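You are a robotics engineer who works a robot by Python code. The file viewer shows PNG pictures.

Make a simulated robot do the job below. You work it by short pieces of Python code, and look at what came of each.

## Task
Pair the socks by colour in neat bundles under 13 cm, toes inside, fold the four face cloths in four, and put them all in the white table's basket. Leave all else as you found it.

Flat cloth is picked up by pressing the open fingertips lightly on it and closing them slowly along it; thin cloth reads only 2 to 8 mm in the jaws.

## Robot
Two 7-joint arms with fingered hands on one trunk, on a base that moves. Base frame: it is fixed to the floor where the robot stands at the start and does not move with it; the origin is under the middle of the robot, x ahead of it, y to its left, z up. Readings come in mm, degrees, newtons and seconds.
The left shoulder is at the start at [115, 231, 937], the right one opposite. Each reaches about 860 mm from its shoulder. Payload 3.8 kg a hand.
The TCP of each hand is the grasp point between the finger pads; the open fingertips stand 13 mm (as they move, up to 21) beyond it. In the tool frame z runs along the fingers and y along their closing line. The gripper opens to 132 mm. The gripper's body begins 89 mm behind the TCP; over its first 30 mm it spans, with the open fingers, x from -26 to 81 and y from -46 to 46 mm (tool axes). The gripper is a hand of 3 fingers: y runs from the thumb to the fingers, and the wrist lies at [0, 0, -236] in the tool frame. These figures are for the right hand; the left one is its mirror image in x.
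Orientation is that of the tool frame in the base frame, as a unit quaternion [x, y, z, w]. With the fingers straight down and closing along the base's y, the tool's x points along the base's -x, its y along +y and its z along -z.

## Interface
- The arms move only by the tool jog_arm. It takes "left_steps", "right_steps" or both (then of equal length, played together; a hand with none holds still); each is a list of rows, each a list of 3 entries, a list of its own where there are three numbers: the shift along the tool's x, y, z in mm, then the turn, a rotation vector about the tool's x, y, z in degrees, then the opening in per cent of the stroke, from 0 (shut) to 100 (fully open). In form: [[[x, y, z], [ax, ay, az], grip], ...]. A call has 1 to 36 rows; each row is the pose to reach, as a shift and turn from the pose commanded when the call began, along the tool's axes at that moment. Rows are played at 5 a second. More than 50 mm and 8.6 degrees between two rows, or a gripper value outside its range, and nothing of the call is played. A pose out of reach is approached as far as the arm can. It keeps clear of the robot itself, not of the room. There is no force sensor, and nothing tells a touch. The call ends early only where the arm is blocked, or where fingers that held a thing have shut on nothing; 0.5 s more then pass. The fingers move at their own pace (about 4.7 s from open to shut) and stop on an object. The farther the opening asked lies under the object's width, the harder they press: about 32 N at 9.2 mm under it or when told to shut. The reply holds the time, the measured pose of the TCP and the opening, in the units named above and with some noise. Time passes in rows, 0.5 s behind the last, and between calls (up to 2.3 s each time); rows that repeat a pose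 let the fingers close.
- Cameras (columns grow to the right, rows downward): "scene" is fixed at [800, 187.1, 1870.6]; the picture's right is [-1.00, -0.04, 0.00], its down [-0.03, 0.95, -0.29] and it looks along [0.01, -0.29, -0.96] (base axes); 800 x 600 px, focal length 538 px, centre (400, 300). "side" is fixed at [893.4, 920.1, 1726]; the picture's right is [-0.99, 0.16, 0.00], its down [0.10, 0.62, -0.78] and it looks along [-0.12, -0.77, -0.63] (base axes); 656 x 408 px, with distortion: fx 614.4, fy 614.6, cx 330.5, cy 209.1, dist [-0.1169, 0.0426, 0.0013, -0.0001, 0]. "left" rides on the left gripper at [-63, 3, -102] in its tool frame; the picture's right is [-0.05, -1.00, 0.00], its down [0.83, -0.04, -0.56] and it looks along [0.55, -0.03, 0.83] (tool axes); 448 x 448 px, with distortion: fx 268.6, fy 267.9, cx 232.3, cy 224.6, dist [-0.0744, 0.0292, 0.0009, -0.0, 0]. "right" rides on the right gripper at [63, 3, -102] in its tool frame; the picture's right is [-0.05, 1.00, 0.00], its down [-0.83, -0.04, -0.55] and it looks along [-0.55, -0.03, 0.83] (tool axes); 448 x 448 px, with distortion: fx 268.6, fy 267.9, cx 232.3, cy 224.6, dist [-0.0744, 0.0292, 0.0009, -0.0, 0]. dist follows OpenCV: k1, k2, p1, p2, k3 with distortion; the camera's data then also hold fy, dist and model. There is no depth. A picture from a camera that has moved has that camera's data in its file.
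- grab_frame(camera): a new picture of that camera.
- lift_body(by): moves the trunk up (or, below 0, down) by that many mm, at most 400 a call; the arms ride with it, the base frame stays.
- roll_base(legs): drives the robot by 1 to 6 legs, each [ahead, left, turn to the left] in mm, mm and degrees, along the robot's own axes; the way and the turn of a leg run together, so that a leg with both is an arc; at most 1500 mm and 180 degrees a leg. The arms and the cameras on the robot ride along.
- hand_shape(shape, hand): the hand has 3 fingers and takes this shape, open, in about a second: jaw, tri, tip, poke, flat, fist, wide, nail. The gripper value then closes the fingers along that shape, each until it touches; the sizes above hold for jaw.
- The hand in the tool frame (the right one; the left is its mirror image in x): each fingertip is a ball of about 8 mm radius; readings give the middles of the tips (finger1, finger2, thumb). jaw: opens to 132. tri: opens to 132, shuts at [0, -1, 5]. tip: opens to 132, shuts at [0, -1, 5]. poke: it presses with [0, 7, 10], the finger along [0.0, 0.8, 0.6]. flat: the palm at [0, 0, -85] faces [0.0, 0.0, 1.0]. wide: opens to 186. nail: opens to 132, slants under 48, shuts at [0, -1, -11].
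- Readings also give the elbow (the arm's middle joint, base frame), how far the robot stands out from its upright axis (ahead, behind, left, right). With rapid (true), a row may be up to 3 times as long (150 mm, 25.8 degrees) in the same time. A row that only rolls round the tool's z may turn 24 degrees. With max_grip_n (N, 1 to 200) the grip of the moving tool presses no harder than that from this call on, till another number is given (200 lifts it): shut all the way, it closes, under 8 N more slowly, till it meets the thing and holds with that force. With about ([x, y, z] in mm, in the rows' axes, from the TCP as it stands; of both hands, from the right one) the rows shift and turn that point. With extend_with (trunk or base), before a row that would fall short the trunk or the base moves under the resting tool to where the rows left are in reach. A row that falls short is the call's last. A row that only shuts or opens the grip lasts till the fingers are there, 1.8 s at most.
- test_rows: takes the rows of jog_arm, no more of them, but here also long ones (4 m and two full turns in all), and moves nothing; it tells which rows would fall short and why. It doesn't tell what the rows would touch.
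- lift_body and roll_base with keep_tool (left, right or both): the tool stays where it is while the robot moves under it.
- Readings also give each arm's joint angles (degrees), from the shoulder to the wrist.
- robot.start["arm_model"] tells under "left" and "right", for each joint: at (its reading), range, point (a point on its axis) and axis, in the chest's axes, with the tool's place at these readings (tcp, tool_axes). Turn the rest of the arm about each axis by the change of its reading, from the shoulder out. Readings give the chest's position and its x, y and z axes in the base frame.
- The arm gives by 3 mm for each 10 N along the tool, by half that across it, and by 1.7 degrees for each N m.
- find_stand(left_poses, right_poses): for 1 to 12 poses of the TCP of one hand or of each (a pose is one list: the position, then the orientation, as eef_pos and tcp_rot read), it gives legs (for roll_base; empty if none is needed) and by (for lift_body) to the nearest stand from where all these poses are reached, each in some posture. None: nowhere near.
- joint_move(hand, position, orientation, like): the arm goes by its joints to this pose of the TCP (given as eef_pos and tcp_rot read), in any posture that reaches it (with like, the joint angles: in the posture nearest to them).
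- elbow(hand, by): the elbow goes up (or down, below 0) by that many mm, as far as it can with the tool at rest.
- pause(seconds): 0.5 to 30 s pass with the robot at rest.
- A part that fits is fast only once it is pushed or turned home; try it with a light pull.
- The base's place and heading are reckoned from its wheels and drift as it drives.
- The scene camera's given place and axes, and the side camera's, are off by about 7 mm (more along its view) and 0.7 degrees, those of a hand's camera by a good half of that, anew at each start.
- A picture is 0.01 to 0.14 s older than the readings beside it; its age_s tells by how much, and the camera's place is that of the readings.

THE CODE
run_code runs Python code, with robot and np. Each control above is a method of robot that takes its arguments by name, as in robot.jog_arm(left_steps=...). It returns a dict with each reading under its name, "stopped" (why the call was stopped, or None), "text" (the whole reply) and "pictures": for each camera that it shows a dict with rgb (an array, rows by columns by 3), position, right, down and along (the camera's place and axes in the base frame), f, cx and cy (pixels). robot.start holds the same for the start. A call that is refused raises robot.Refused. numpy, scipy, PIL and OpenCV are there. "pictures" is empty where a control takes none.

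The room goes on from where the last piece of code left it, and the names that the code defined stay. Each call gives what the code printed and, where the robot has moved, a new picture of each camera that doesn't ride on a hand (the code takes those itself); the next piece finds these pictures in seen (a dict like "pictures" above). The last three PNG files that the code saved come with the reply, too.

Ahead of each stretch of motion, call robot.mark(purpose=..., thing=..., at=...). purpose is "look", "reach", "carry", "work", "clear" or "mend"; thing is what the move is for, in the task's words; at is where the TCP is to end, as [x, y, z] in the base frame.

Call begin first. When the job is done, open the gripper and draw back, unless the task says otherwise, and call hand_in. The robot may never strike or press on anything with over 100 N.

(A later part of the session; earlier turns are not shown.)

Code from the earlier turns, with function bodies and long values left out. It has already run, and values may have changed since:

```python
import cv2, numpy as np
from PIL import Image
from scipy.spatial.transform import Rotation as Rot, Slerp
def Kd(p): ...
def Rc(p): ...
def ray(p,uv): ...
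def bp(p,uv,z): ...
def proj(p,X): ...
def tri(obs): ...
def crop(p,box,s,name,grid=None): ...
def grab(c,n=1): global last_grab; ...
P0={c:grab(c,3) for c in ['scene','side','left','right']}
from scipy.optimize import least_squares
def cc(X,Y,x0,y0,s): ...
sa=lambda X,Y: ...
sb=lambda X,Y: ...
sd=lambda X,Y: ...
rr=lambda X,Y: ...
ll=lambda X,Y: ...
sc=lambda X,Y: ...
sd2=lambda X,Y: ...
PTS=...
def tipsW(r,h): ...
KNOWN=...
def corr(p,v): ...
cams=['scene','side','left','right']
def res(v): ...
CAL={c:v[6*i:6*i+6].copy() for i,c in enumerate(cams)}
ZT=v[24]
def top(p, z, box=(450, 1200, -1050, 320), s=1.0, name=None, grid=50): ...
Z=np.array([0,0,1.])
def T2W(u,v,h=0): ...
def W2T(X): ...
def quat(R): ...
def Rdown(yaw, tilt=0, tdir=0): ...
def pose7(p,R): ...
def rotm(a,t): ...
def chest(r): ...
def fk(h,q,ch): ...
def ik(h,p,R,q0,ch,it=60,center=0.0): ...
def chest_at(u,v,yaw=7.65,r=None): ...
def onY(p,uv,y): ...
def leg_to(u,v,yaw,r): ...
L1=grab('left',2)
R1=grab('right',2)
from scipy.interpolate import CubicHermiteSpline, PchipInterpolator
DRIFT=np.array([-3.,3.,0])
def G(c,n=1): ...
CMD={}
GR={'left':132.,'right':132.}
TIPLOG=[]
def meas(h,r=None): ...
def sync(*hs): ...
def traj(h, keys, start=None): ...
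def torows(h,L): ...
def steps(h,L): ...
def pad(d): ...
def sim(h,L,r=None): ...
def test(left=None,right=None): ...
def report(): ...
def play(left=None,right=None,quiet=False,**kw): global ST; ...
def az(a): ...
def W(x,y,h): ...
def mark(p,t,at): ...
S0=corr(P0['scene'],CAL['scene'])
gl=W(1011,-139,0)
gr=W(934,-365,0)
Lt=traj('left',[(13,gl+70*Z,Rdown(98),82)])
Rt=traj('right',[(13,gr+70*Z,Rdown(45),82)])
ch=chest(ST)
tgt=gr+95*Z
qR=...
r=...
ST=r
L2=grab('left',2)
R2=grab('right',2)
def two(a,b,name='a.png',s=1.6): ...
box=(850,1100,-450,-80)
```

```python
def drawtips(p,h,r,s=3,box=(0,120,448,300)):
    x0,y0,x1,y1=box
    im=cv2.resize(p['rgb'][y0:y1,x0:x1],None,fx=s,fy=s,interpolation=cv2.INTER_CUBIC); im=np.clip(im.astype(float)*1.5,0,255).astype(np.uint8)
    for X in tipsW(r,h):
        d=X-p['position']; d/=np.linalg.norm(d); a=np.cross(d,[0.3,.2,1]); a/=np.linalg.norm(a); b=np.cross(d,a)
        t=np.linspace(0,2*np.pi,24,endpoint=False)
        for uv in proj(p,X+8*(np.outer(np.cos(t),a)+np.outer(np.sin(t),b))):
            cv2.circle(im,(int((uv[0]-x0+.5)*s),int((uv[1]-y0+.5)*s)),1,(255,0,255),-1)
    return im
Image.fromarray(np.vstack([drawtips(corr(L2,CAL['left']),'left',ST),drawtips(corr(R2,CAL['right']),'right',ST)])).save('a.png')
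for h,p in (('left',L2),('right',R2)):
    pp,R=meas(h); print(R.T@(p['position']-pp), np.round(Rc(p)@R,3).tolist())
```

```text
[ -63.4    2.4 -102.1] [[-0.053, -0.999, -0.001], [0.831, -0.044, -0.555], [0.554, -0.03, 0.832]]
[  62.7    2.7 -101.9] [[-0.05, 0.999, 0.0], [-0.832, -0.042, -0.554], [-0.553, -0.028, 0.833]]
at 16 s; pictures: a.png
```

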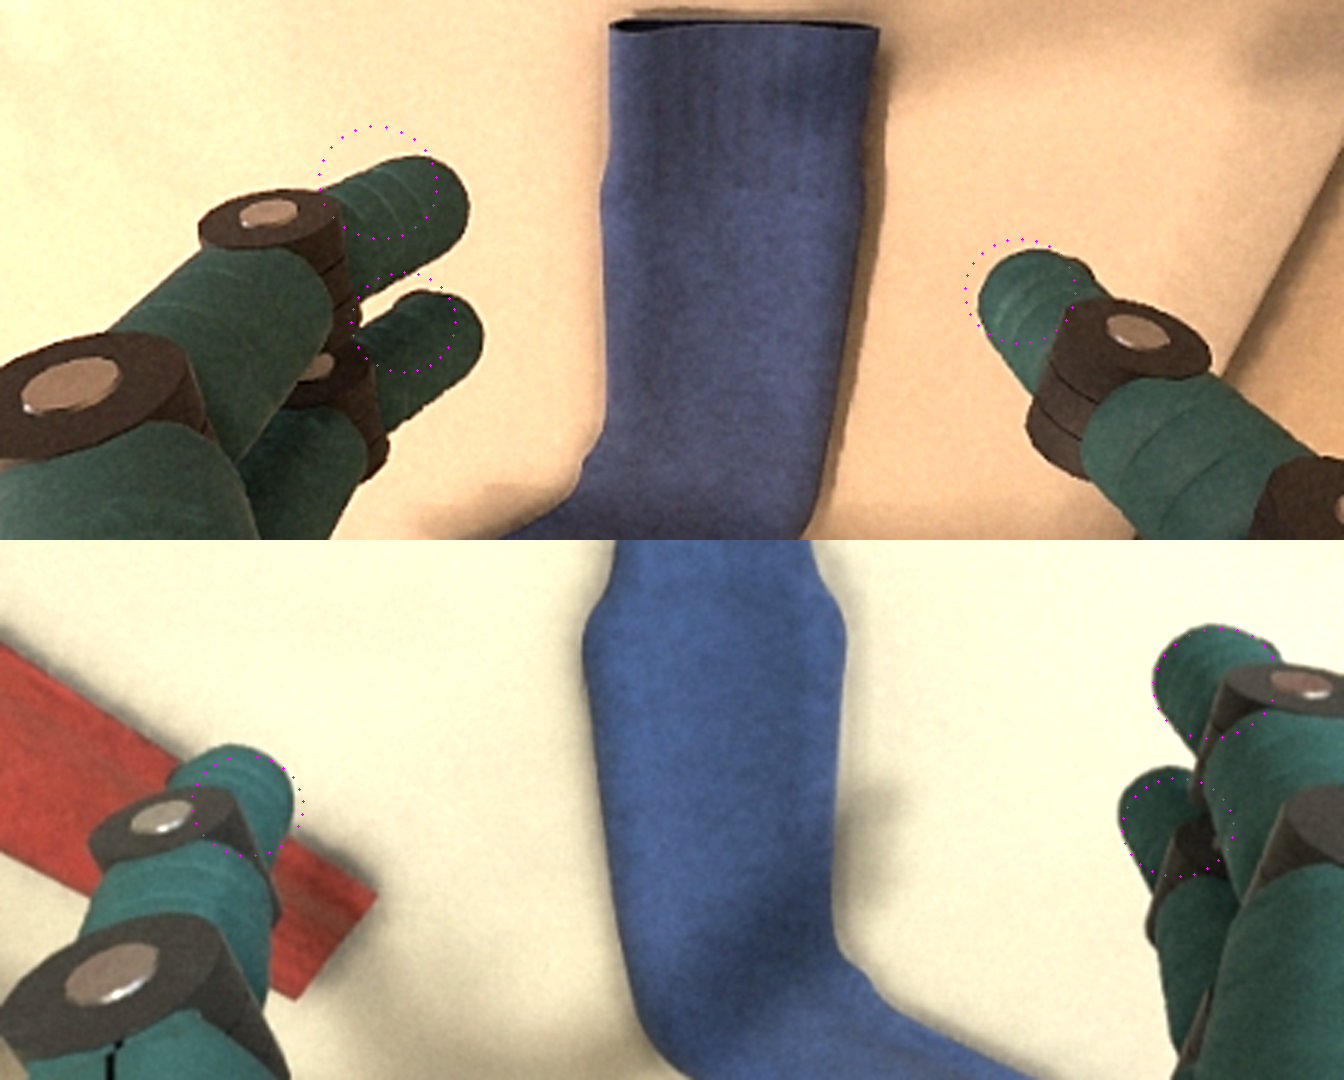

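```python
h1=lambda X,Y:cc(X,Y,0,0,1.6); h2=lambda X,Y:cc(X-717,Y,0,0,1.6); ft=lambda X,Y:cc(X,Y,0,120,3)
VIEWS={'scene':(P0['scene'],'scene',0),'side':(P0['side'],'side',0),'left':(P0['left'],'left',0),'right':(P0['right'],'right',0),
'L1':(L1,'left',1),'R1':(R1,'right',1),'L2':(L2,'left',1),'R2':(R2,'right',1)}
add={'L1':{'b2B':h1(405,102),'b2A':h1(440,80),'r1B':h1(673,121),'r2B':h1(361,361),'r2A':h1(386,351),'b1B':h1(602,347),'r2cL':h1(143,172),'r2cR':h1(147,232)},
'R1':{'b1B':h2(1104,105),'b1A':h2(1078,131),'r2B':h2(1405,49),'r2A':h2(1369,69),'r1B':h2(1122,317),'r1A':h2(1099,328),'r1cR':h2(1268,404),'r1cL':h2(1259,431),'b2B':h2(1313,306),'b2A':h2(1288,322)},
'L2':{'b2cR':h1(325,205),'b2cL':h1(469,207),'b2B':h1(166,541),'b2A':h1(196,566),'r1cR':h1(384,580),'r1cL':h1(454,585),'r1B':h1(217,677)},
'R2':{'b2A':h2(1055,149),'b2B':h2(1136,146),'r1cR':h2(918,381),'r1cL':h2(877,436)}}
for vw,d in add.items():
    for n,uv in d.items(): PTS[n][2][vw]=uv
PTS['tb']=(0,1,{'R1':h2(768,35),'side':sd(541,141)}); del PTS['tb']
tl2=tipsW(ST,'left');tr2=tipsW(ST,'right')
TIPOBS=[(L2,'left',tl2[0],ft(413,210)),(L2,'left',tl2[1],ft(433,341)),(L2,'left',tl2[2],ft(1031,301)),
(R2,'right',tr2[2],ft(239,257)),(R2,'right',tr2[0],ft(1216,141)),(R2,'right',tr2[1],ft(1175,276))]
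names=list(PTS); hv=[k for k in VIEWS if k not in('scene','side')]
X0=np.array([tri([(VIEWS[c][0],uv) for c,uv in PTS[n][2].items()])[0] for n in names])
piv=np.array([800,-400,0.])
def move_cam(p,t,rv,c):
    q=dict(p); Rm=Rot.from_rotvec(np.radians(rv)).as_matrix()
    q['position']=c+Rm@(p['position']-c)+t; q['right'],q['down'],q['along']=(Rm@Rc(p).T).T; return q
def res(v):
    cal={c:v[6*i:6*i+6] for i,c in enumerate(cams)}; zt=v[24]; dr=v[25:28]; ae=v[28:28+6*len(hv)].reshape(-1,6); X=v[28+6*len(hv):].reshape(-1,3); r=[]
    C={}
    for k,(p,c,dft) in VIEWS.items():
        q=corr(p,cal[c])
        if k in hv:
            e=ae[hv.index(k)]; q=move_cam(q,e[:3],e[3:],q['position']); r+=list(e[:3]/1.8)+list(e[3:]/.2)
        if dft: q=move_cam(q,np.r_[dr[:2],0],[0,0,dr[2]],piv)
        C[k]=q
    r+=list(dr/np.array([8,8,.6]))
    for i,c in enumerate(cams):
        sp,sr=((4,4,8),.45) if i<2 else ((2.5,2.5,3),.28)
        r+=list(cal[c][:3]/np.array(sp))+list(cal[c][3:]/sr)
    for n,x in zip(names,X):
        h,sg,o=PTS[n]
        if h is not None: r.append((x[2]-zt-h)/sg)
        for c,uv in o.items(): r+=list((proj(C[c],x)-uv)/(.6 if c in('scene','side') else (1.6 if 'c' in n[2:] else .9)))
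    for c,x,uv in KNOWN: r+=list((proj(C[c],x)-uv)/2.2)
    for p,c,x,uv in TIPOBS: r+=list((proj(corr(p,cal[c]),x)-uv)/1.5)
    return np.array(r)
sol=least_squares(res,np.r_[np.zeros(24),795,np.zeros(3+6*len(hv)),X0.ravel()])
v=sol.x; print(sol.cost,len(sol.fun)-len(v)); print(np.round(v[:24].reshape(4,6),2).tolist()); print('zt',v[24],np.sqrt(np.linalg.inv(sol.jac.T@sol.jac)[24,24]),'drift',np.round(v[25:28],2))
for k,e in zip(hv,v[28:28+6*len(hv)].reshape(-1,6)): print(k,np.round(e,2).tolist())
for n,x in zip(names,v[28+6*len(hv):].reshape(-1,3)): print(n,x)
print(sol.fun[-12:]*1.5)
```

```text
28.708209698007042 150
[[-0.34, 0.08, -7.22, 0.12, 0.1, 0.05], [-0.44, -0.37, 4.47, 0.26, -0.09, 0.31], [-5.46, -2.53, -0.77, -0.02, -0.1, -0.14], [-1.98, 4.81, 0.56, 0.44, 0.12, -0.27]]
zt 796.9652169527429 1.6762718400637902 drift [ 1.7 -3.5 -0. ]
left [-1.24, -0.58, 0.62, -0.03, 0.07, -0.0]
right [0.08, 0.22, 0.77, 0.01, -0.07, -0.0]
L1 [-0.9, -0.8, -0.68, -0.1, 0.08, 0.03]
R1 [0.52, 0.62, 0.81, 0.11, -0.08, -0.11]
L2 [-0.97, 0.57, -1.19, 0.12, 0.05, 0.1]
R2 [1.44, -0.57, 0.15, -0.02, -0.06, -0.12]
tc [489.2 274.3 796.6]
r1A [ 952.4 -653.2  802.8]
r1B [ 934.8 -623.3  801.1]
b1A [ 719.7 -693.2  802.4]
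b1B [ 694.7 -668.9  802.1]
b2A [ 923.9 -404.   802.4]
b2B [ 901.5 -379.3  799.7]
r2A [ 642.7 -414.1  802.3]
r2B [ 623.9 -385.7  800.8]
r2cL [ 803.  -144.7  802.8]
r2cR [ 746.7 -146.   803.3]
b2cL [1040.8 -113.4  802.9]
b2cR [ 985.1 -123.9  802.2]
r1cL [1120.4 -387.2  805. ]
r1cR [1064.8 -387.8  804.4]
pk [559.2 -53.1 808.3]
pu1 [914.1 -72.6 807.9]
pu2 [1011.4  120.5  804.8]
y1 [560.  115.8 806.7]
y2 [700.6 277.1 805.1]
y3 [689.1 173.4 852.3]
g1 [972.5 142.1 803. ]
g2 [836.2 105.9 826.4]
[-0.8 -1.7 -0.4 -0.8  0.2  2.   0.5  1.  -0.9 -2.1  0.3  1.4]
at 16 s; pictures: none, as the robot has not moved
```

```python
CAL={c:v[6*i:6*i+6].copy() for i,c in enumerate(cams)}; ZT=797.; DRIFT=np.array([-1.7,3.5,0]); O=np.array([487.5,277.8])
gl=W(1015,-137.5,0); gr=W(935,-363.5,0)
mark('reach','blue sock',gl+11*Z)
play(traj('left',[(7,gl+22*Z,None,76),(4,gl+11*Z,None,None)]),traj('right',[(7,gr+30*Z,None,93),(4,gr+11*Z,None,76)]))
L3=G('left');R3=G('right'); two(L3,R3)
```

```text
left T [ 467.1 -482.5   14.1] W [1014.7 -138.2  811.1] err [-0.3 -0.7  3.1] rot 0.5 w 76.2 tips [[-12.8, 46.1, 5.3], [11.6, 46.2, 5.9], [-0.2, -47.0, 2.9]] q [112.  56. -91.  58. -76.  78.  26.] elb [728.9, -74.1, 1100.0]
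right T [ 357.8 -695.5   14. ] W [ 934.7 -363.9  811. ] err [-0.3 -0.4  3. ] rot 0.1 w 78.8 tips [[11.8, 46.0, 4.9], [-12.9, 46.4, 5.1], [-0.3, -50.2, 3.7]] q [122.  24. -92.  68. -78.  76. 120.] elb [829.0, -636.0, 1110.2]
t 18.2 chest [440.0, -489.3, 1075.7]
at 18 s; pictures: scene, side, a.png
```

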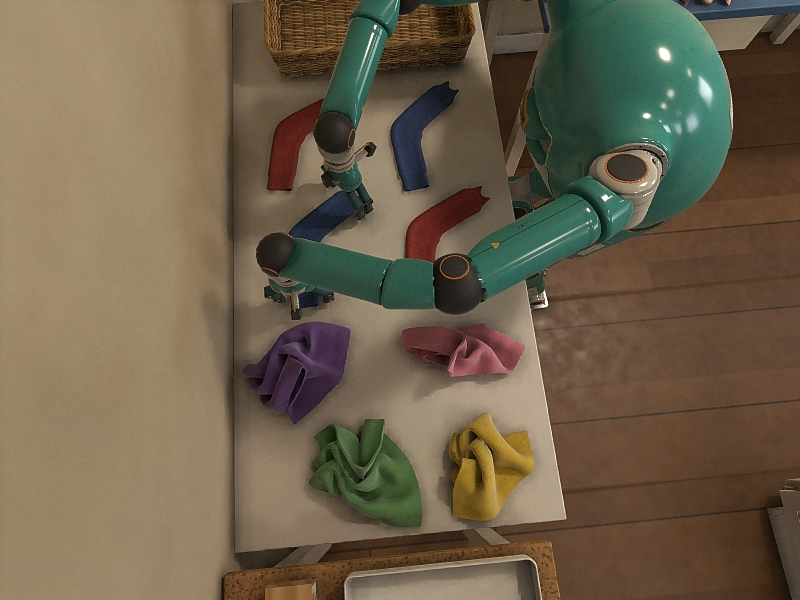

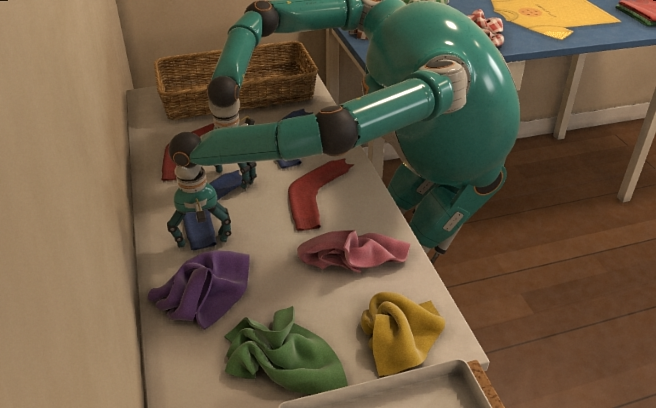

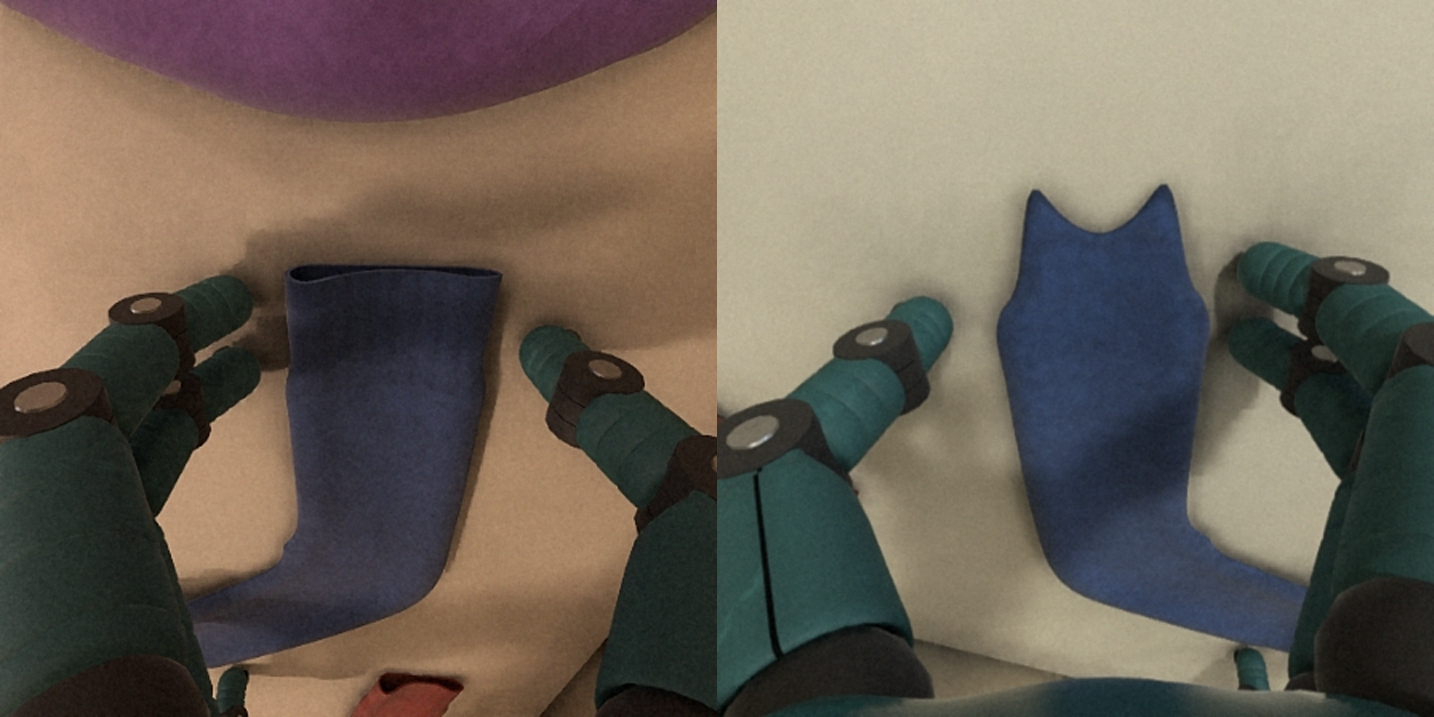

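```python
ZT=797.5
gl=W(1015,-137.5,0); gr=W(935,-363.5,0)
mark('reach','blue sock',gl+12.5*Z)
play(traj('left',[(2,gl+12.5*Z,None,66),(13,None,None,0),(2,None,None,0)]),traj('right',[(2,gr+12.5*Z,None,66),(13,None,None,0),(2,None,None,0)]))
L3=G('left');R3=G('right'); two(L3,R3)
```

```text
left T [ 467.2 -482.1   12.5] W [1014.7 -137.8  810. ] err [-0.3 -0.3  0. ] rot 0.2 w 7.0 tips [[-11.8, 8.0, 3.0], [12.0, 6.5, 3.1], [-0.2, -5.1, 0.6]] q [112.  56. -91.  59. -77.  78.  26.] elb [728.9, -73.0, 1100.8]
right T [ 358.2 -695.2   12.6] W [ 935.1 -363.5  810.1] err [0.1 0.  0.1] rot 0.1 w 6.6 tips [[11.9, 9.2, 4.0], [-12.4, 7.9, 3.1], [0.2, -4.0, 0.9]] q [122.  24. -93.  68. -78.  76. 120.] elb [829.0, -636.0, 1110.2]
t 25.1 chest [440.9, -489.1, 1075.7]
at 25 s; pictures: scene, side, a.png
```

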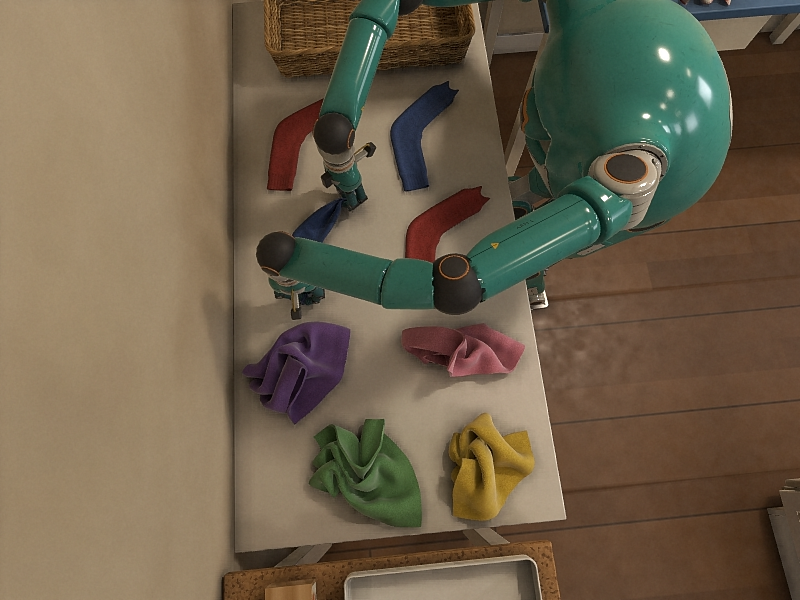

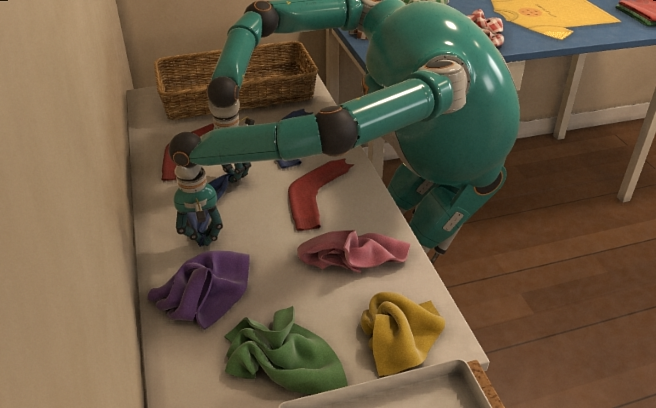

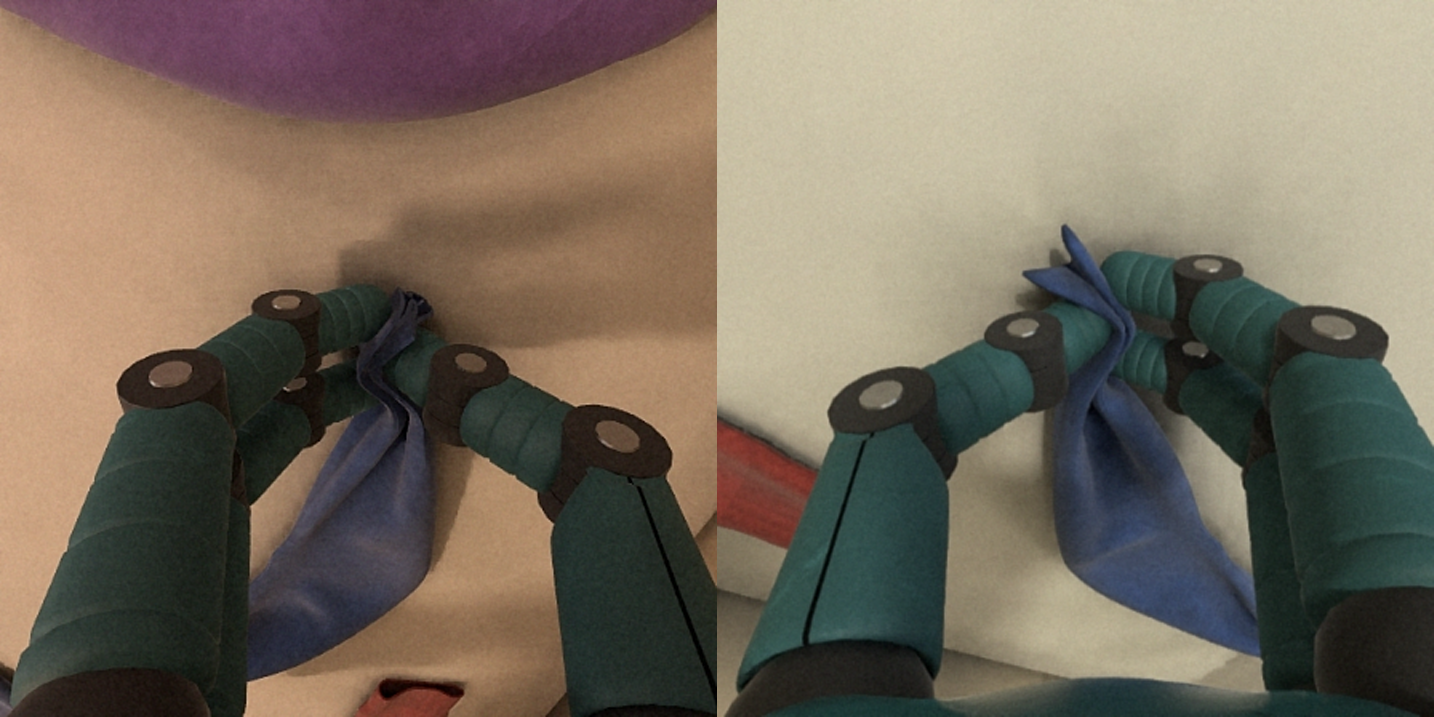

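```python
def rigid(a0,a1,b0,b1):
    a0,a1,b0,b1=[np.array(x,float) for x in (a0,a1,b0,b1)]
    an=np.degrees(np.arctan2(*(b1-b0)[::-1])-np.arctan2(*(a1-a0)[::-1])); Rm=Rot.from_euler('z',an,degrees=True).as_matrix()
    return an,lambda p:np.r_[(b0+b1)/2+Rm[:2,:2]@(p[:2]-(a0+a1)/2),p[2]]
an,f=rigid((1011,-115),(911,-388),(783.5,-400),(705.5,-677.5)); pl,pr=f(gl),f(gr); print(an,pl,pr)
c=(pr-pl)/np.linalg.norm(pr-pl); n=np.array([-c[1],c[0],0]); print(n)
Lt=traj('left',[(4,gl+15*n+70*Z,None,None),(4,gl*.65+pl*.35+30*n+122*Z,Rdown(99.5),None),(8,pl+62*n+115*Z,Rdown(98+an),None)])
Rt=traj('right',[(4,gr+15*n+70*Z,None,None),(4,gr*.65+pr*.35+30*n+122*Z,Rdown(46.5),None),(8,pr+62*n+115*Z,Rdown(45+an),None)])
test(Lt,Rt)
mark('carry','blue sock',pl+62*n+115*Z)
play(Lt,Rt)
L3=G('left');R3=G('right'); two(L3,R3)
```

```text
4.418132478177705 [ 789.6 -420.9  797.5] [ 727.2 -652.4  797.5]
[ 1.  -0.3  0. ]
left 16 rows, max step 41.7 mm 0.4 deg
left sim err 0.0@7 qmin [112.  44. -90.  53. -77.  80.  24.] qmax [130.  59. -86. 102. -74.  87.  89.] elbow zmin 1104
right 16 rows, max step 41.3 mm 0.4 deg
right sim err 0.0@3 qmin [122.  25. -92.  65. -77.  78. 116.] qmax [130.  89. -82. 137. -72.  83. 127.] elbow zmin 1115
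every row is in reach
left fingertips at the last pose, as now bent (base frame): [[839.0, -427.0, 910.0], [845.0, -451.0, 910.0], [854.0, -436.0, 912.0]]
right fingertips at the last pose, as now bent (base frame): [[772.0, -672.0, 908.0], [789.0, -654.0, 909.0], [790.0, -671.0, 911.0]]
left T [ 262.8 -757.8  115. ] W [ 848.8 -438.3  912.5] err [-0.6 -1.2  0. ] rot 0.2 w 7.0 tips [[-11.8, 8.0, 3.0], [12.0, 6.5, 3.1], [-0.2, -5.1, 0.6]] q [132.  44. -89. 102. -72.  80.  88.] elb [750.2, -158.0, 1191.2]
right T [ 171.  -977.4  115. ] W [ 787.1 -668.1  912.5] err [0.  0.4 0. ] rot 0.1 w 6.4 tips [[11.9, 9.2, 4.0], [-12.4, 7.9, 3.1], [0.2, -4.0, 0.9]] q [127.  90. -88. 137. -74.  81. 121.] elb [709.2, -955.0, 1186.2]
t 28.9 chest [440.9, -489.0, 1076.1]
at 29 s; pictures: scene, side, a.png
```

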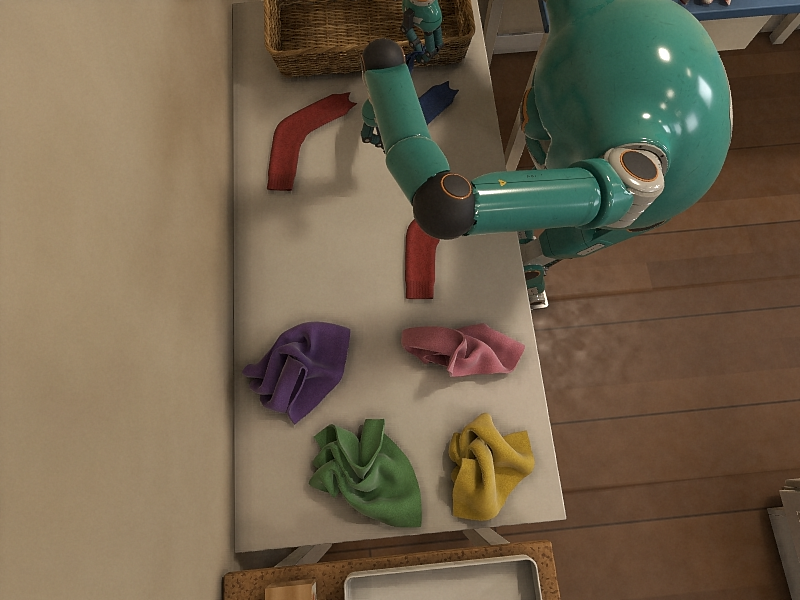

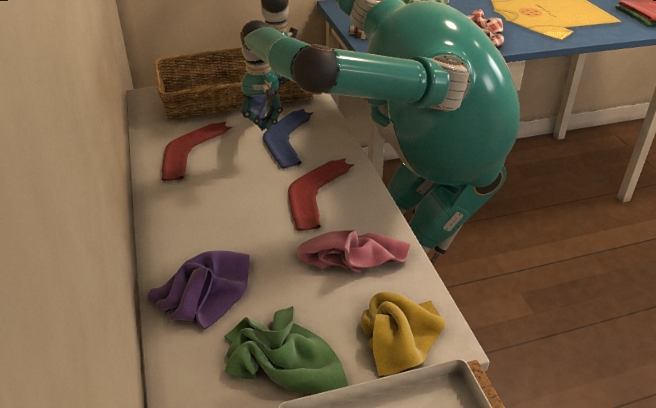

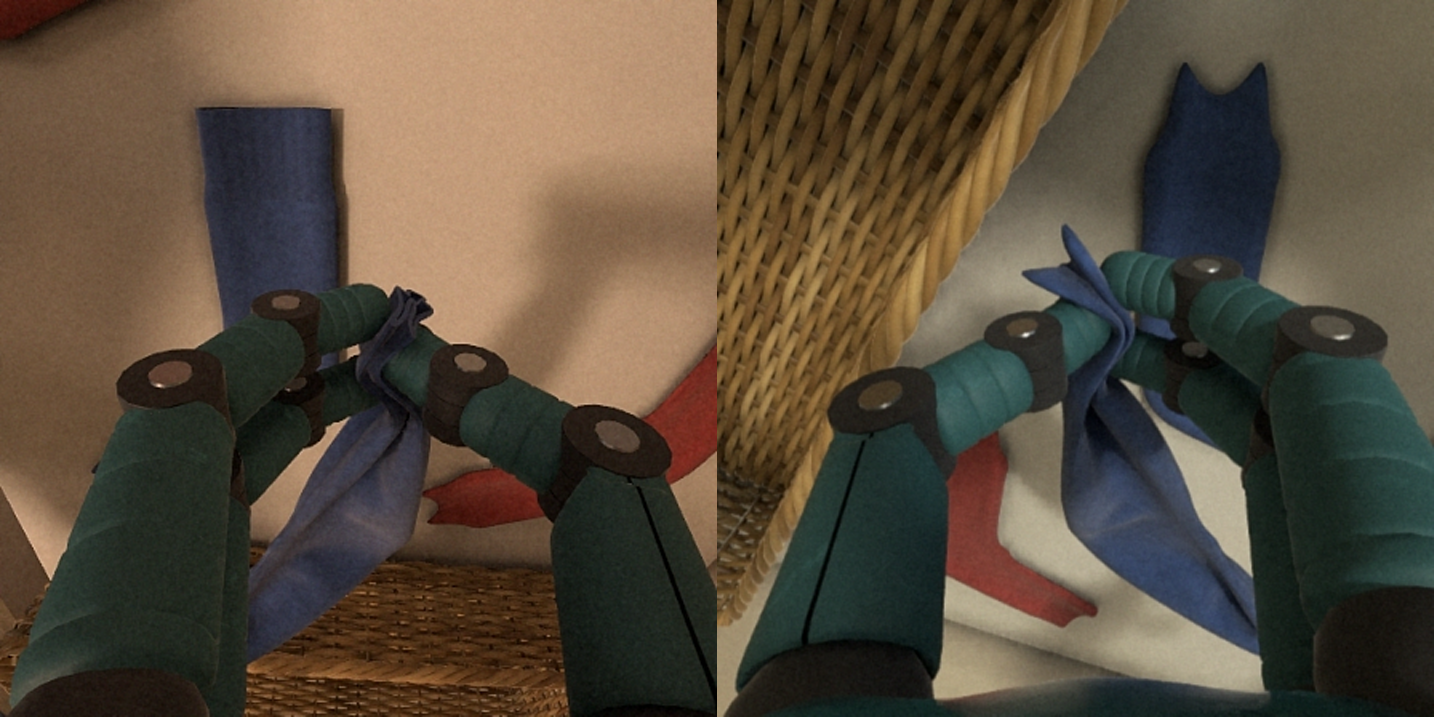

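```python
for a,b in [((412,545),(1066,525)),((400,555),(1075,545))]:
    X,e=tri([(L3,h1(*a)),(R3,h2(*b))]); print(X,e,X[2]-ZT,(X-CMD['left'][0])@n,(X-CMD['left'][0])@c)
box=(650,900,-720,-360)
top(L3,ZT+7,box,2.5,'b.png'); top(R3,ZT+5,box,2.5,'c.png');
```

```text
[ 902.  -574.1  876.6] [3.2, 3.2] 79.11435645809672 86.4408320717754 118.6862819852234
[ 895.5 -570.9  887.7] [0.6, 0.6] 90.2283812522677 79.27503405071879 117.23804398076193
at 29 s; pictures: b.png, c.png
```

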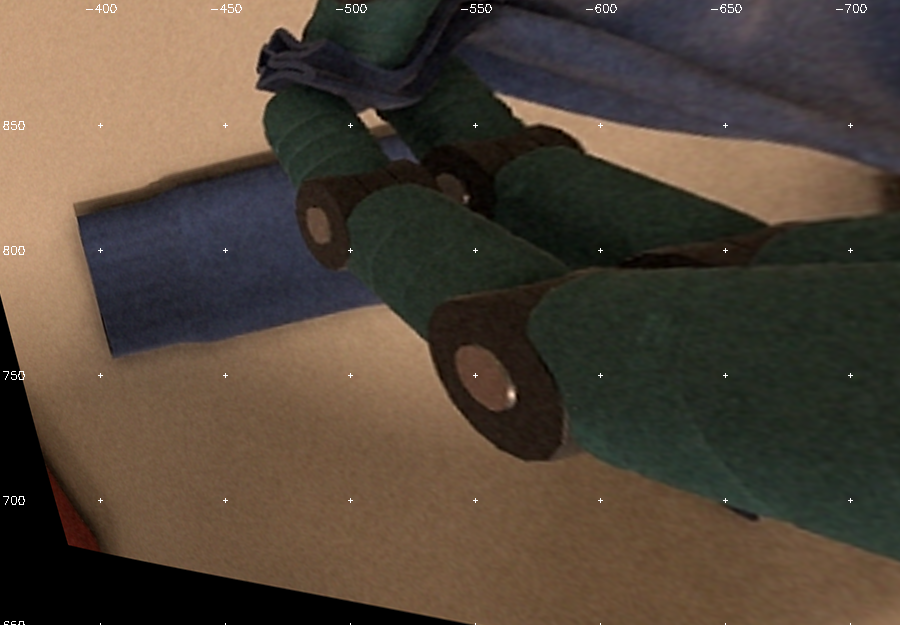

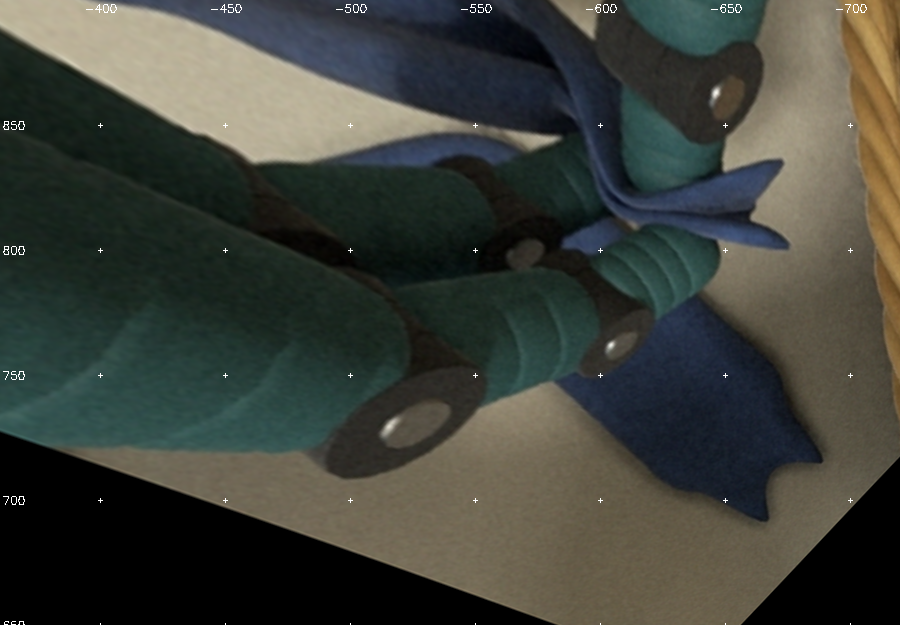

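```python
pl=pl+[1.5,1,0]; pr=pr+[-2,0,0]
Lt=traj('left',[(5,pl+6*n+58*Z,None,None),(4,pl+21*Z,None,None),(14,None,None,78)])
Rt=traj('right',[(5,pr+6*n+58*Z,None,None),(4,pr+21*Z,None,None),(14,None,None,78)])
test(Lt,Rt)
mark('carry','blue sock',pl+21*Z)
play(Lt,Rt)
L3=G('left');R3=G('right'); two(L3,R3)
```

```text
left 23 rows, max step 19.4 mm 0.0 deg
left sim err 0.0@3 qmin [119.  45. -90. 104. -88.  75.  90.] qmax [130.  47. -88. 117. -74.  80. 101.] elbow zmin 1126
right 23 rows, max step 20.0 mm 0.0 deg
right sim err 78.3@3 qmin [ 52.  47. -86. 139. -99.  80. 123.] qmax [124.  89. -12. 144. -75. 115. 139.] elbow zmin 871
right hand would fall short: row 3, 4, 5, 6, 7, 8, 9, 10, 11, 12, 13, 14, 15, 16, 17, 18, 19, 20, 21, 22, 23 (row 3: joint 4 at its end (1 is at the shoulder); short by 9.0 mm and 0.0 degrees; another posture of the arm reaches the last pose; with extend_with the robot looks for a place from which the rows are in reach)
left fingertips at the last pose, as now bent (base frame): [[780.0, -410.0, 816.0], [786.0, -434.0, 816.0], [796.0, -419.0, 818.0]]
right fingertips at the last pose, as now bent (base frame): [[711.0, -656.0, 814.0], [727.0, -638.0, 815.0], [728.0, -655.0, 817.0]]
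STOPPED None 
 time_s: 30.4
left_eef_pos: [814.4, -427.5, 880.6]
left_tcp_rot: [0.779, -0.627, 0.002, 0.002]
left_width: 7.0
left_shape: jaw
left_fingertips: [[-11.8, 8.0, 3.0], [12.0, 6.5, 3.1], [-0.2, -5.1, 0.6]]
left_joint angles: [129.4, 47.0, -90.3, 111.6, -76.3, 75.9, 94.9]
left_elbow: [748.1, -141.9, 1181.1]
right_eef_pos: [756.3, -660.0, 885.7]
right_tcp_rot: [-0.417, 0.909, 0.0, 0.0]
right_width: 6.4
right_shape: jaw
right_fingertips: [[11.9, 9.2, 4.0], [-12.4, 7.9, 3.1], [0.2, -4.0, 0.9]]
right_joint angles: [138.9, 87.3, -106.2, 143.9, -78.0, 71.9, 127.4]
right_elbow: [711.0, -942.9, 1208.8]
right hand out of reach, approached as far as the arm can: row 3 (row 3: joint 4 at its end (1 is at the shoulder); short by 9.0 mm and 0.0 degrees)
left joints allow a turn about the tool's z of: [270.0, -80.0]
right joints allow a turn about the tool's z of: [40.0, -300.0]
trunk travel left (down, up): [-376.0, 105.0]
robot x, y, heading: [398.2, -496.9, 7.1]
stands out: [480.0, 280.0, 370.0, 560.0]
chest position: [440.9, -489.0, 1075.6]
chest axes: [[0.8868, 0.1114, -0.4485], [-0.1247, 0.9922, 0.0], [0.445, 0.056, 0.8938]]
left T [ 230.1 -742.5   83.1] W [ 814.4 -427.5  880.6] err [23.3 -7.6 62.1] rot 0.3 w 7.0 tips [[-11.8, 8.0, 3.0], [12.0, 6.5, 3.1], [-0.2, -5.1, 0.6]] q [129.  47. -90. 112. -76.  76.  95.] elb [748.1, -141.9, 1181.1]
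right T [ 141.6 -965.2   88.2] W [ 756.3 -660.   885.7] err [31.1 -7.6 67.2] rot 0.1 w 6.4 tips [[11.9, 9.2, 4.0], [-12.4, 7.9, 3.1], [0.2, -4.0, 0.9]] q [ 139.   87. -106.  144.  -78.   72.  127.] elb [711.0, -942.9, 1208.8]
t 30.4 chest [440.9, -489.0, 1075.6]
Traceback (most recent call last):
  File "code22", line 6, in <module>
    play(Lt,Rt)
    ~~~~^^^^^^^
  File "code13", line 62, in play
    print('STOPPED',r['stopped'],'\n',r['text']); report(); sync(*d); raise RuntimeError('stopped')
                                                                      ^^^^^^^^^^^^^^^^^^^^^^^^^^^^^
RuntimeError: stopped
at 30 s; pictures: scene, side
```

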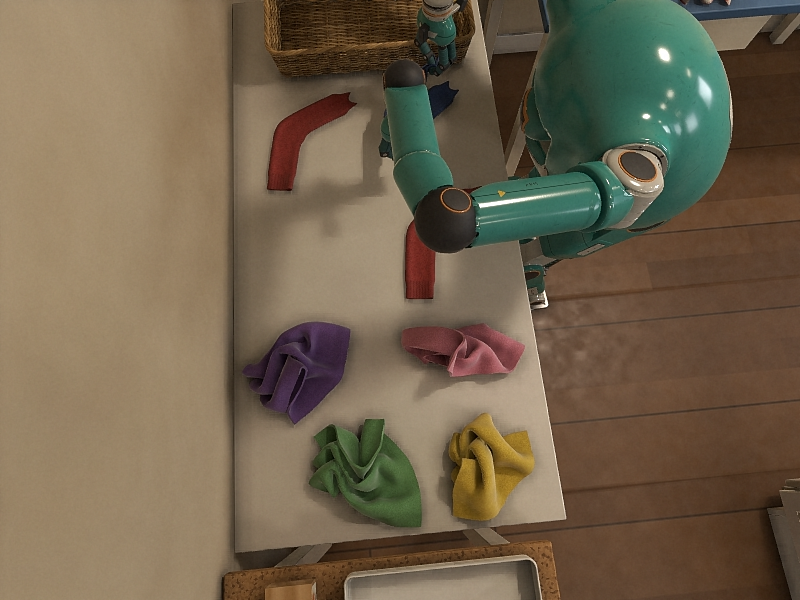

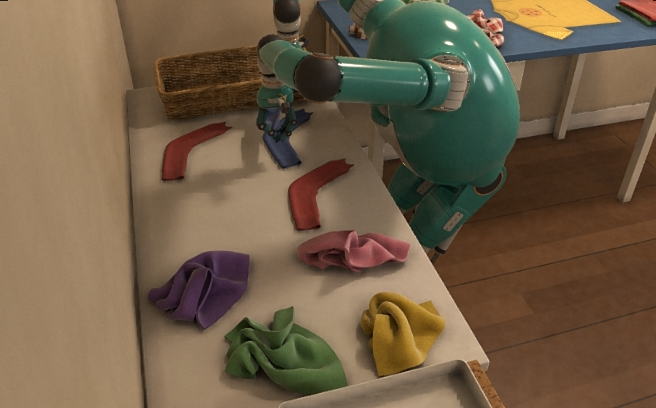

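```python
def check(left=None,right=None,verbose=False):
    d,n=pad({h:v for h,v in (('left',left),('right',right)) if v})
    idx=list(range(n)) if n<=36 else sorted(set(np.linspace(0,n-1,36).round().astype(int)))
    t=robot.test_rows(**{h+'_steps':torows(h,[d[h][i] for i in idx]) for h in d})['text']
    ok='every row is in reach' in t
    if verbose or not ok:
        for h in d: print(h,n,'rows, max step %.1f mm %.1f deg'%steps(h,d[h])); sim(h,d[h])
        print(t)
    return ok
def go(left=None,right=None,m=None,**kw):
    assert check(left,right),'not in reach'
    if m:
        mark(m[0],m[1],(left if (len(m)>2 and m[2]=='left') or not right else right)[-1][0])
    return play(left,right,**kw)
GR={'left':0.,'right':0.}
mark('carry','blue sock',pr+21*Z)
r=robot.roll_base(legs=[[-65,0,0]],keep_tool='both'); ST=r; print(r['stopped'],r['robot x, y, heading']); sync(); report()
Lt=traj('left',[(3,pl+6*n+52*Z,Rdown(98+an),None),(4,pl+21*Z,None,None),(14,None,None,78)])
Rt=traj('right',[(3,pr+6*n+52*Z,Rdown(45+an),None),(4,pr+21*Z,None,None),(14,None,None,78)])
go(Lt,Rt,('carry','blue sock'))
L3=G('left');R3=G('right'); two(L3,R3)
```

```text
None [340.1, -501.9, 7.2]
left T [ 232.2 -742.5   82.9] W [ 816.5 -427.2  880.4] err [0. 0. 0.] rot 0.0 w 7.0 tips [[-11.8, 8.0, 3.0], [12.0, 6.5, 3.1], [-0.2, -5.1, 0.6]] q [128.  45. -91.  98. -75.  78.  83.] elb [691.0, -160.1, 1171.9]
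right T [ 144.3 -966.2   88.4] W [ 759.1 -660.6  885.9] err [0. 0. 0.] rot 0.0 w 6.4 tips [[11.9, 9.2, 4.0], [-12.4, 7.9, 3.1], [0.2, -4.0, 0.9]] q [ 135.   83. -105.  130.  -76.   73.  118.] elb [669.1, -933.2, 1203.9]
t 32.6 chest [378.5, -496.8, 1075.5]
left T [ 207.6 -731.9   21.1] W [ 790.7 -419.9  818.6] err [-0.4  0.   0.1] rot 0.2 w 77.6 tips [[-11.2, 46.9, 6.1], [12.1, 47.2, 5.8], [-0.3, -48.1, 4.1]] q [123.  45. -95. 104. -82.  72.  89.] elb [695.0, -151.1, 1144.0]
right T [ 111.3 -953.2   21.2] W [ 724.7 -652.1  818.7] err [-0.5  0.3  0.2] rot 0.3 w 77.0 tips [[11.9, 45.5, 4.1], [-12.0, 46.0, 5.3], [-0.1, -46.4, 4.9]] q [ 127.   79. -108.  137.  -90.   66.  130.] elb [690.2, -923.1, 1177.9]
t 39.7 chest [378.0, -496.7, 1076.0]
at 40 s; pictures: scene, side, a.png
```

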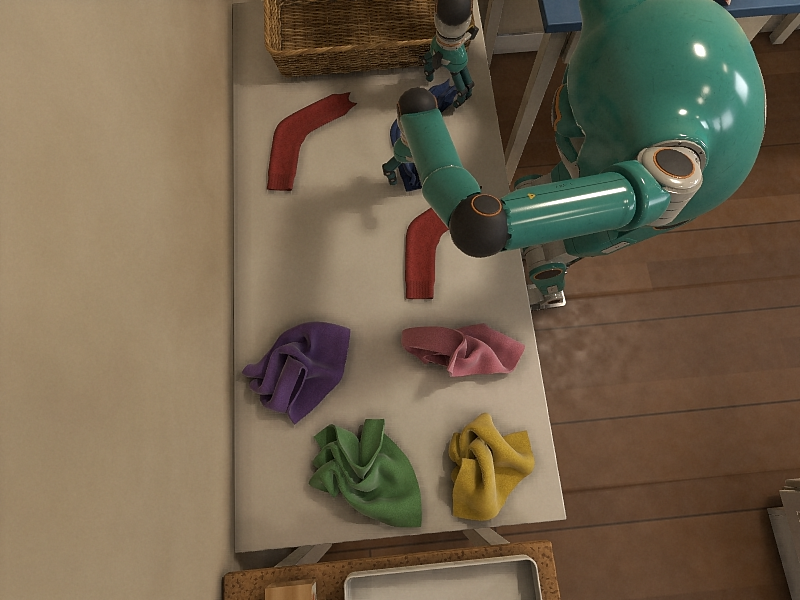

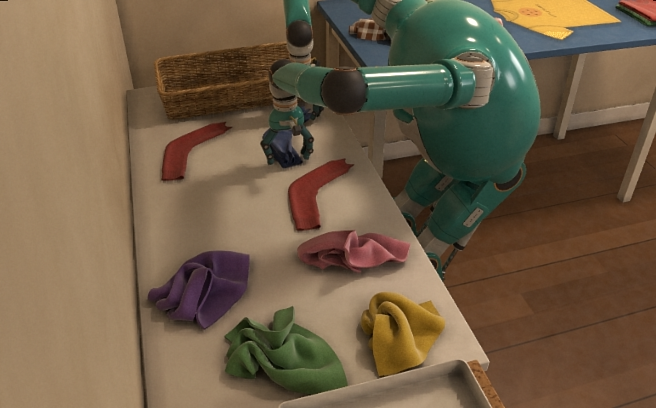

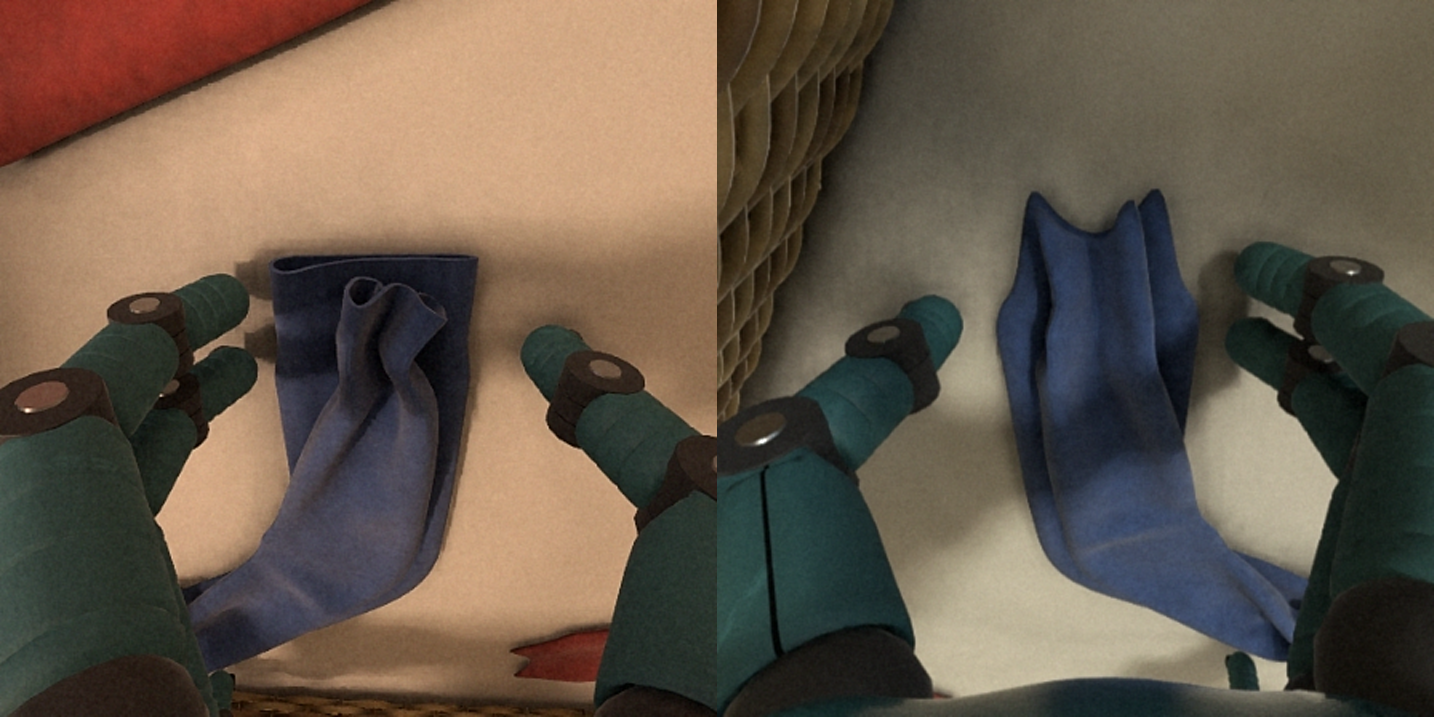

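```python
report()
def sockpoly(seed,box=(600,1150,-720,-80)):
    im,raw=top(S0,ZT+4,box,2.0,grid=None)
    hsv=cv2.cvtColor(raw,cv2.COLOR_RGB2HSV); m=((hsv[...,1]>110)|(raw[...,2].astype(int)>raw[...,0])).astype(np.uint8)
    n_,lab=cv2.connectedComponents(m); k=lab[int((box[1]-seed[0])*2),int((box[3]-seed[1])*2)]
    ii,jj=np.nonzero(lab==k); return np.c_[box[1]-(ii+.5)/2,box[3]-(jj+.5)/2]
SP=sockpoly((800,-500))[::7]
C_=np.array([785.5,-398.5]);H_=np.array([813,-548.]);T_=np.array([703,-677.])
def along(s,C_=C_,H_=H_,T_=T_):
    l=np.linalg.norm(H_-C_); return C_+(H_-C_)*s/l if s<l else H_+(T_-H_)*(s-l)/np.linalg.norm(T_-H_)
def refl(P,p0,a,loss):
    nn=az(a)[:2]; d=(P-p0)@nn; Q=P.copy(); k=d>0
    Q[k]-=np.outer(d[k]+np.maximum(d[k]-loss,0),nn); return Q,k
from scipy.spatial import ConvexHull
from scipy.spatial.distance import pdist
out=[]
toe=np.linalg.norm(SP-T_,axis=1)<35
for s2 in (185,195,205,215):
  for a2 in (-135,-128,-122,-116,-110):
    Q,k=refl(SP,along(s2),a2,10)
    for s1 in (100,108,116):
      for a1 in (75,81,87,93,99):
        Q2,k2=refl(Q,along(s1),a1,18)
        hull=Q2[ConvexHull(Q2).vertices]; dm=pdist(hull).max()
        cuff=Q2[k2&~k]
        from scipy.spatial import cKDTree
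        cov=(cKDTree(cuff).query(Q2[toe])[0]<2.5).mean()
        out.append((dm,cov,s2,a2,s1,a1,cv2.minAreaRect(hull.astype(np.float32))[1]))
out.sort(key=lambda x:x[0]-40*x[1])
for o in out[:8]: print(np.round(o[:6],2).tolist(),np.round(o[6]))
for o in [o for o in out if o[2]==205][:3]: print(np.round(o[:6],2).tolist(),np.round(o[6]))
def showfold(s2,a2,s1,a1):
    Q,k=refl(SP,along(s2),a2,10);Q2,k2=refl(Q,along(s1),a1,18)
    im=np.full((500,600,3),255,np.uint8)
    px=lambda P:[(int((-380-y)*1.8),int((900-x)*1.8)) for x,y in P]
    for P_,col in ((SP,(220,220,220)),(Q2[~k&~k2],(120,120,255)),(Q[k],(255,80,80)),(Q2[k2&~k][::3],(0,150,0))):
        for q in px(P_): cv2.circle(im,q,1,col,-1)
    return im
Image.fromarray(np.hstack([showfold(*out[0][2:6]),showfold(*[o for o in out if o[2]==205][0][2:6])])).save('a.png')
```

```text
left T [ 207.6 -731.9   21.1] W [ 790.7 -419.9  818.6] err [-0.4  0.   0.1] rot 0.2 w 77.6 tips [[-11.2, 46.9, 6.1], [12.1, 47.2, 5.8], [-0.3, -48.1, 4.1]] q [123.  45. -95. 104. -82.  72.  89.] elb [695.0, -151.1, 1144.0]
right T [ 111.3 -953.2   21.2] W [ 724.7 -652.1  818.7] err [-0.5  0.3  0.2] rot 0.3 w 77.0 tips [[11.9, 45.5, 4.1], [-12.0, 46.0, 5.3], [-0.1, -46.4, 4.9]] q [ 127.   79. -108.  137.  -90.   66.  130.] elb [690.2, -923.1, 1177.9]
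t 39.7 chest [378.0, -496.7, 1076.0]
[102.73, 0.97, 185.0, -116.0, 100.0, 99.0] [99. 78.]
[106.53, 0.99, 185.0, -110.0, 100.0, 99.0] [86. 93.]
[106.86, 1.0, 195.0, -116.0, 108.0, 99.0] [98. 86.]
[106.57, 0.97, 185.0, -116.0, 100.0, 93.0] [95. 80.]
[108.42, 1.0, 195.0, -116.0, 100.0, 99.0] [107.  83.]
[109.46, 1.0, 195.0, -116.0, 100.0, 93.0] [103.  83.]
[108.99, 0.96, 185.0, -116.0, 108.0, 99.0] [83. 93.]
[110.9, 1.0, 195.0, -116.0, 108.0, 93.0] [97. 83.]
[110.9, 1.0, 205.0, -122.0, 108.0, 93.0] [108.  82.]
[111.48, 1.0, 205.0, -122.0, 108.0, 99.0] [111.  86.]
[112.38, 1.0, 205.0, -116.0, 108.0, 93.0] [105.  88.]
at 40 s; pictures: a.png
```

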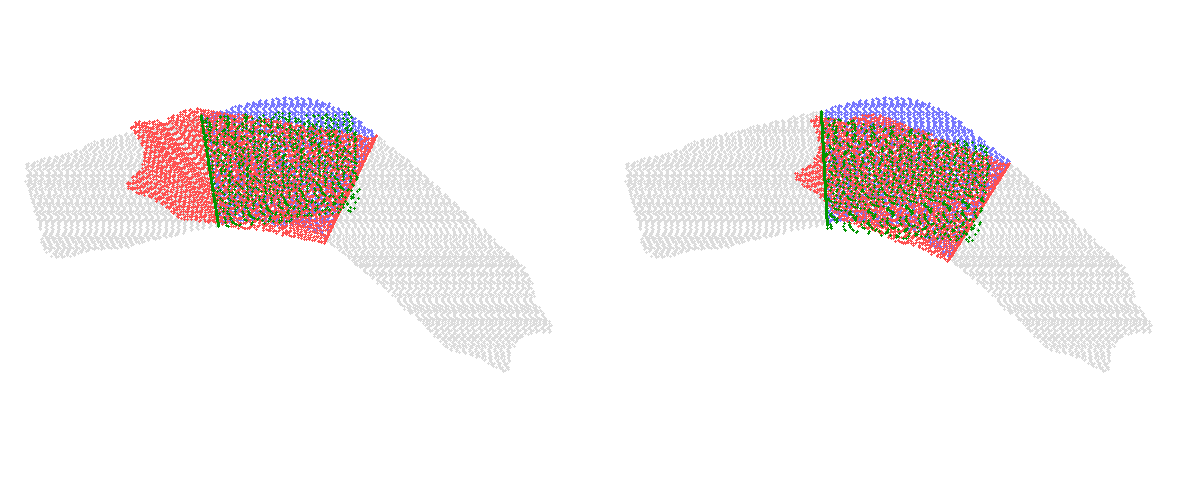

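```python
g0=pr.copy()
Rt=traj('right',[(2,g0+12*Z,None,72),(13,None,None,0),(2,None,None,0)])
Lt=traj('left',[(4,pl+85*Z+[3,10,0],None,None),(9,W(880,-170,130),Rdown(85),55),(4,None,None,None)])
go(Lt,Rt,('reach','blue socks'))
L3=G('left');R3=G('right'); two(L3,R3)
g1=W(801.6,-506,0); dd=(g1-g0)/np.linalg.norm(g1-g0); print(np.linalg.norm(g1-g0))
def flipR(yaw,phi): return Rdown(yaw,phi,yaw+180)
Rt=traj('right',[(4,g0+22*dd+55*Z,flipR(53,22),0),(4,g0+60*dd+80*Z,flipR(62,44),0),(3,g0+105*dd+80*Z,flipR(71,52),0),(3,g0+142*dd+58*Z,flipR(76,54),0)])
print(check(None,Rt,True))
```

```text
left T [ 328.9 -495.9  130.1] W [ 879.5 -169.9  927.6] err [-0.5  0.1  0.1] rot 0.3 w 54.2 tips [[-12.2, 35.2, 5.2], [11.7, 35.2, 5.8], [0.2, -35.9, 3.5]] q [123.  71. -90.  85. -74.  87.  27.] elb [611.9, -33.9, 1171.1]
right T [ 110.8 -953.3   13.4] W [ 724.2 -652.3  810.9] err [-1.   0.1  1.4] rot 0.4 w 11.2 tips [[11.6, 8.9, 3.3], [-11.6, 9.1, 2.6], [0.7, -6.8, -1.0]] q [ 127.   78. -110.  137.  -91.   64.  130.] elb [692.9, -920.0, 1179.1]
t 43.6 chest [377.4, -496.9, 1076.6]
165.15149488188854
right 14 rows, max step 17.4 mm 5.9 deg
right sim err 0.0@2 qmin [ 123.   13. -120.   67.  -85.   71.   87.] qmax [135.  74. -98. 133. -55. 110. 128.] elbow zmin 1146
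every row is in reach
right fingertips at the last pose, as now bent (base frame): [[779.0, -534.0, 863.0], [783.0, -520.0, 844.0], [797.0, -528.0, 856.0]]
True
at 45 s; pictures: scene, side, a.png
```

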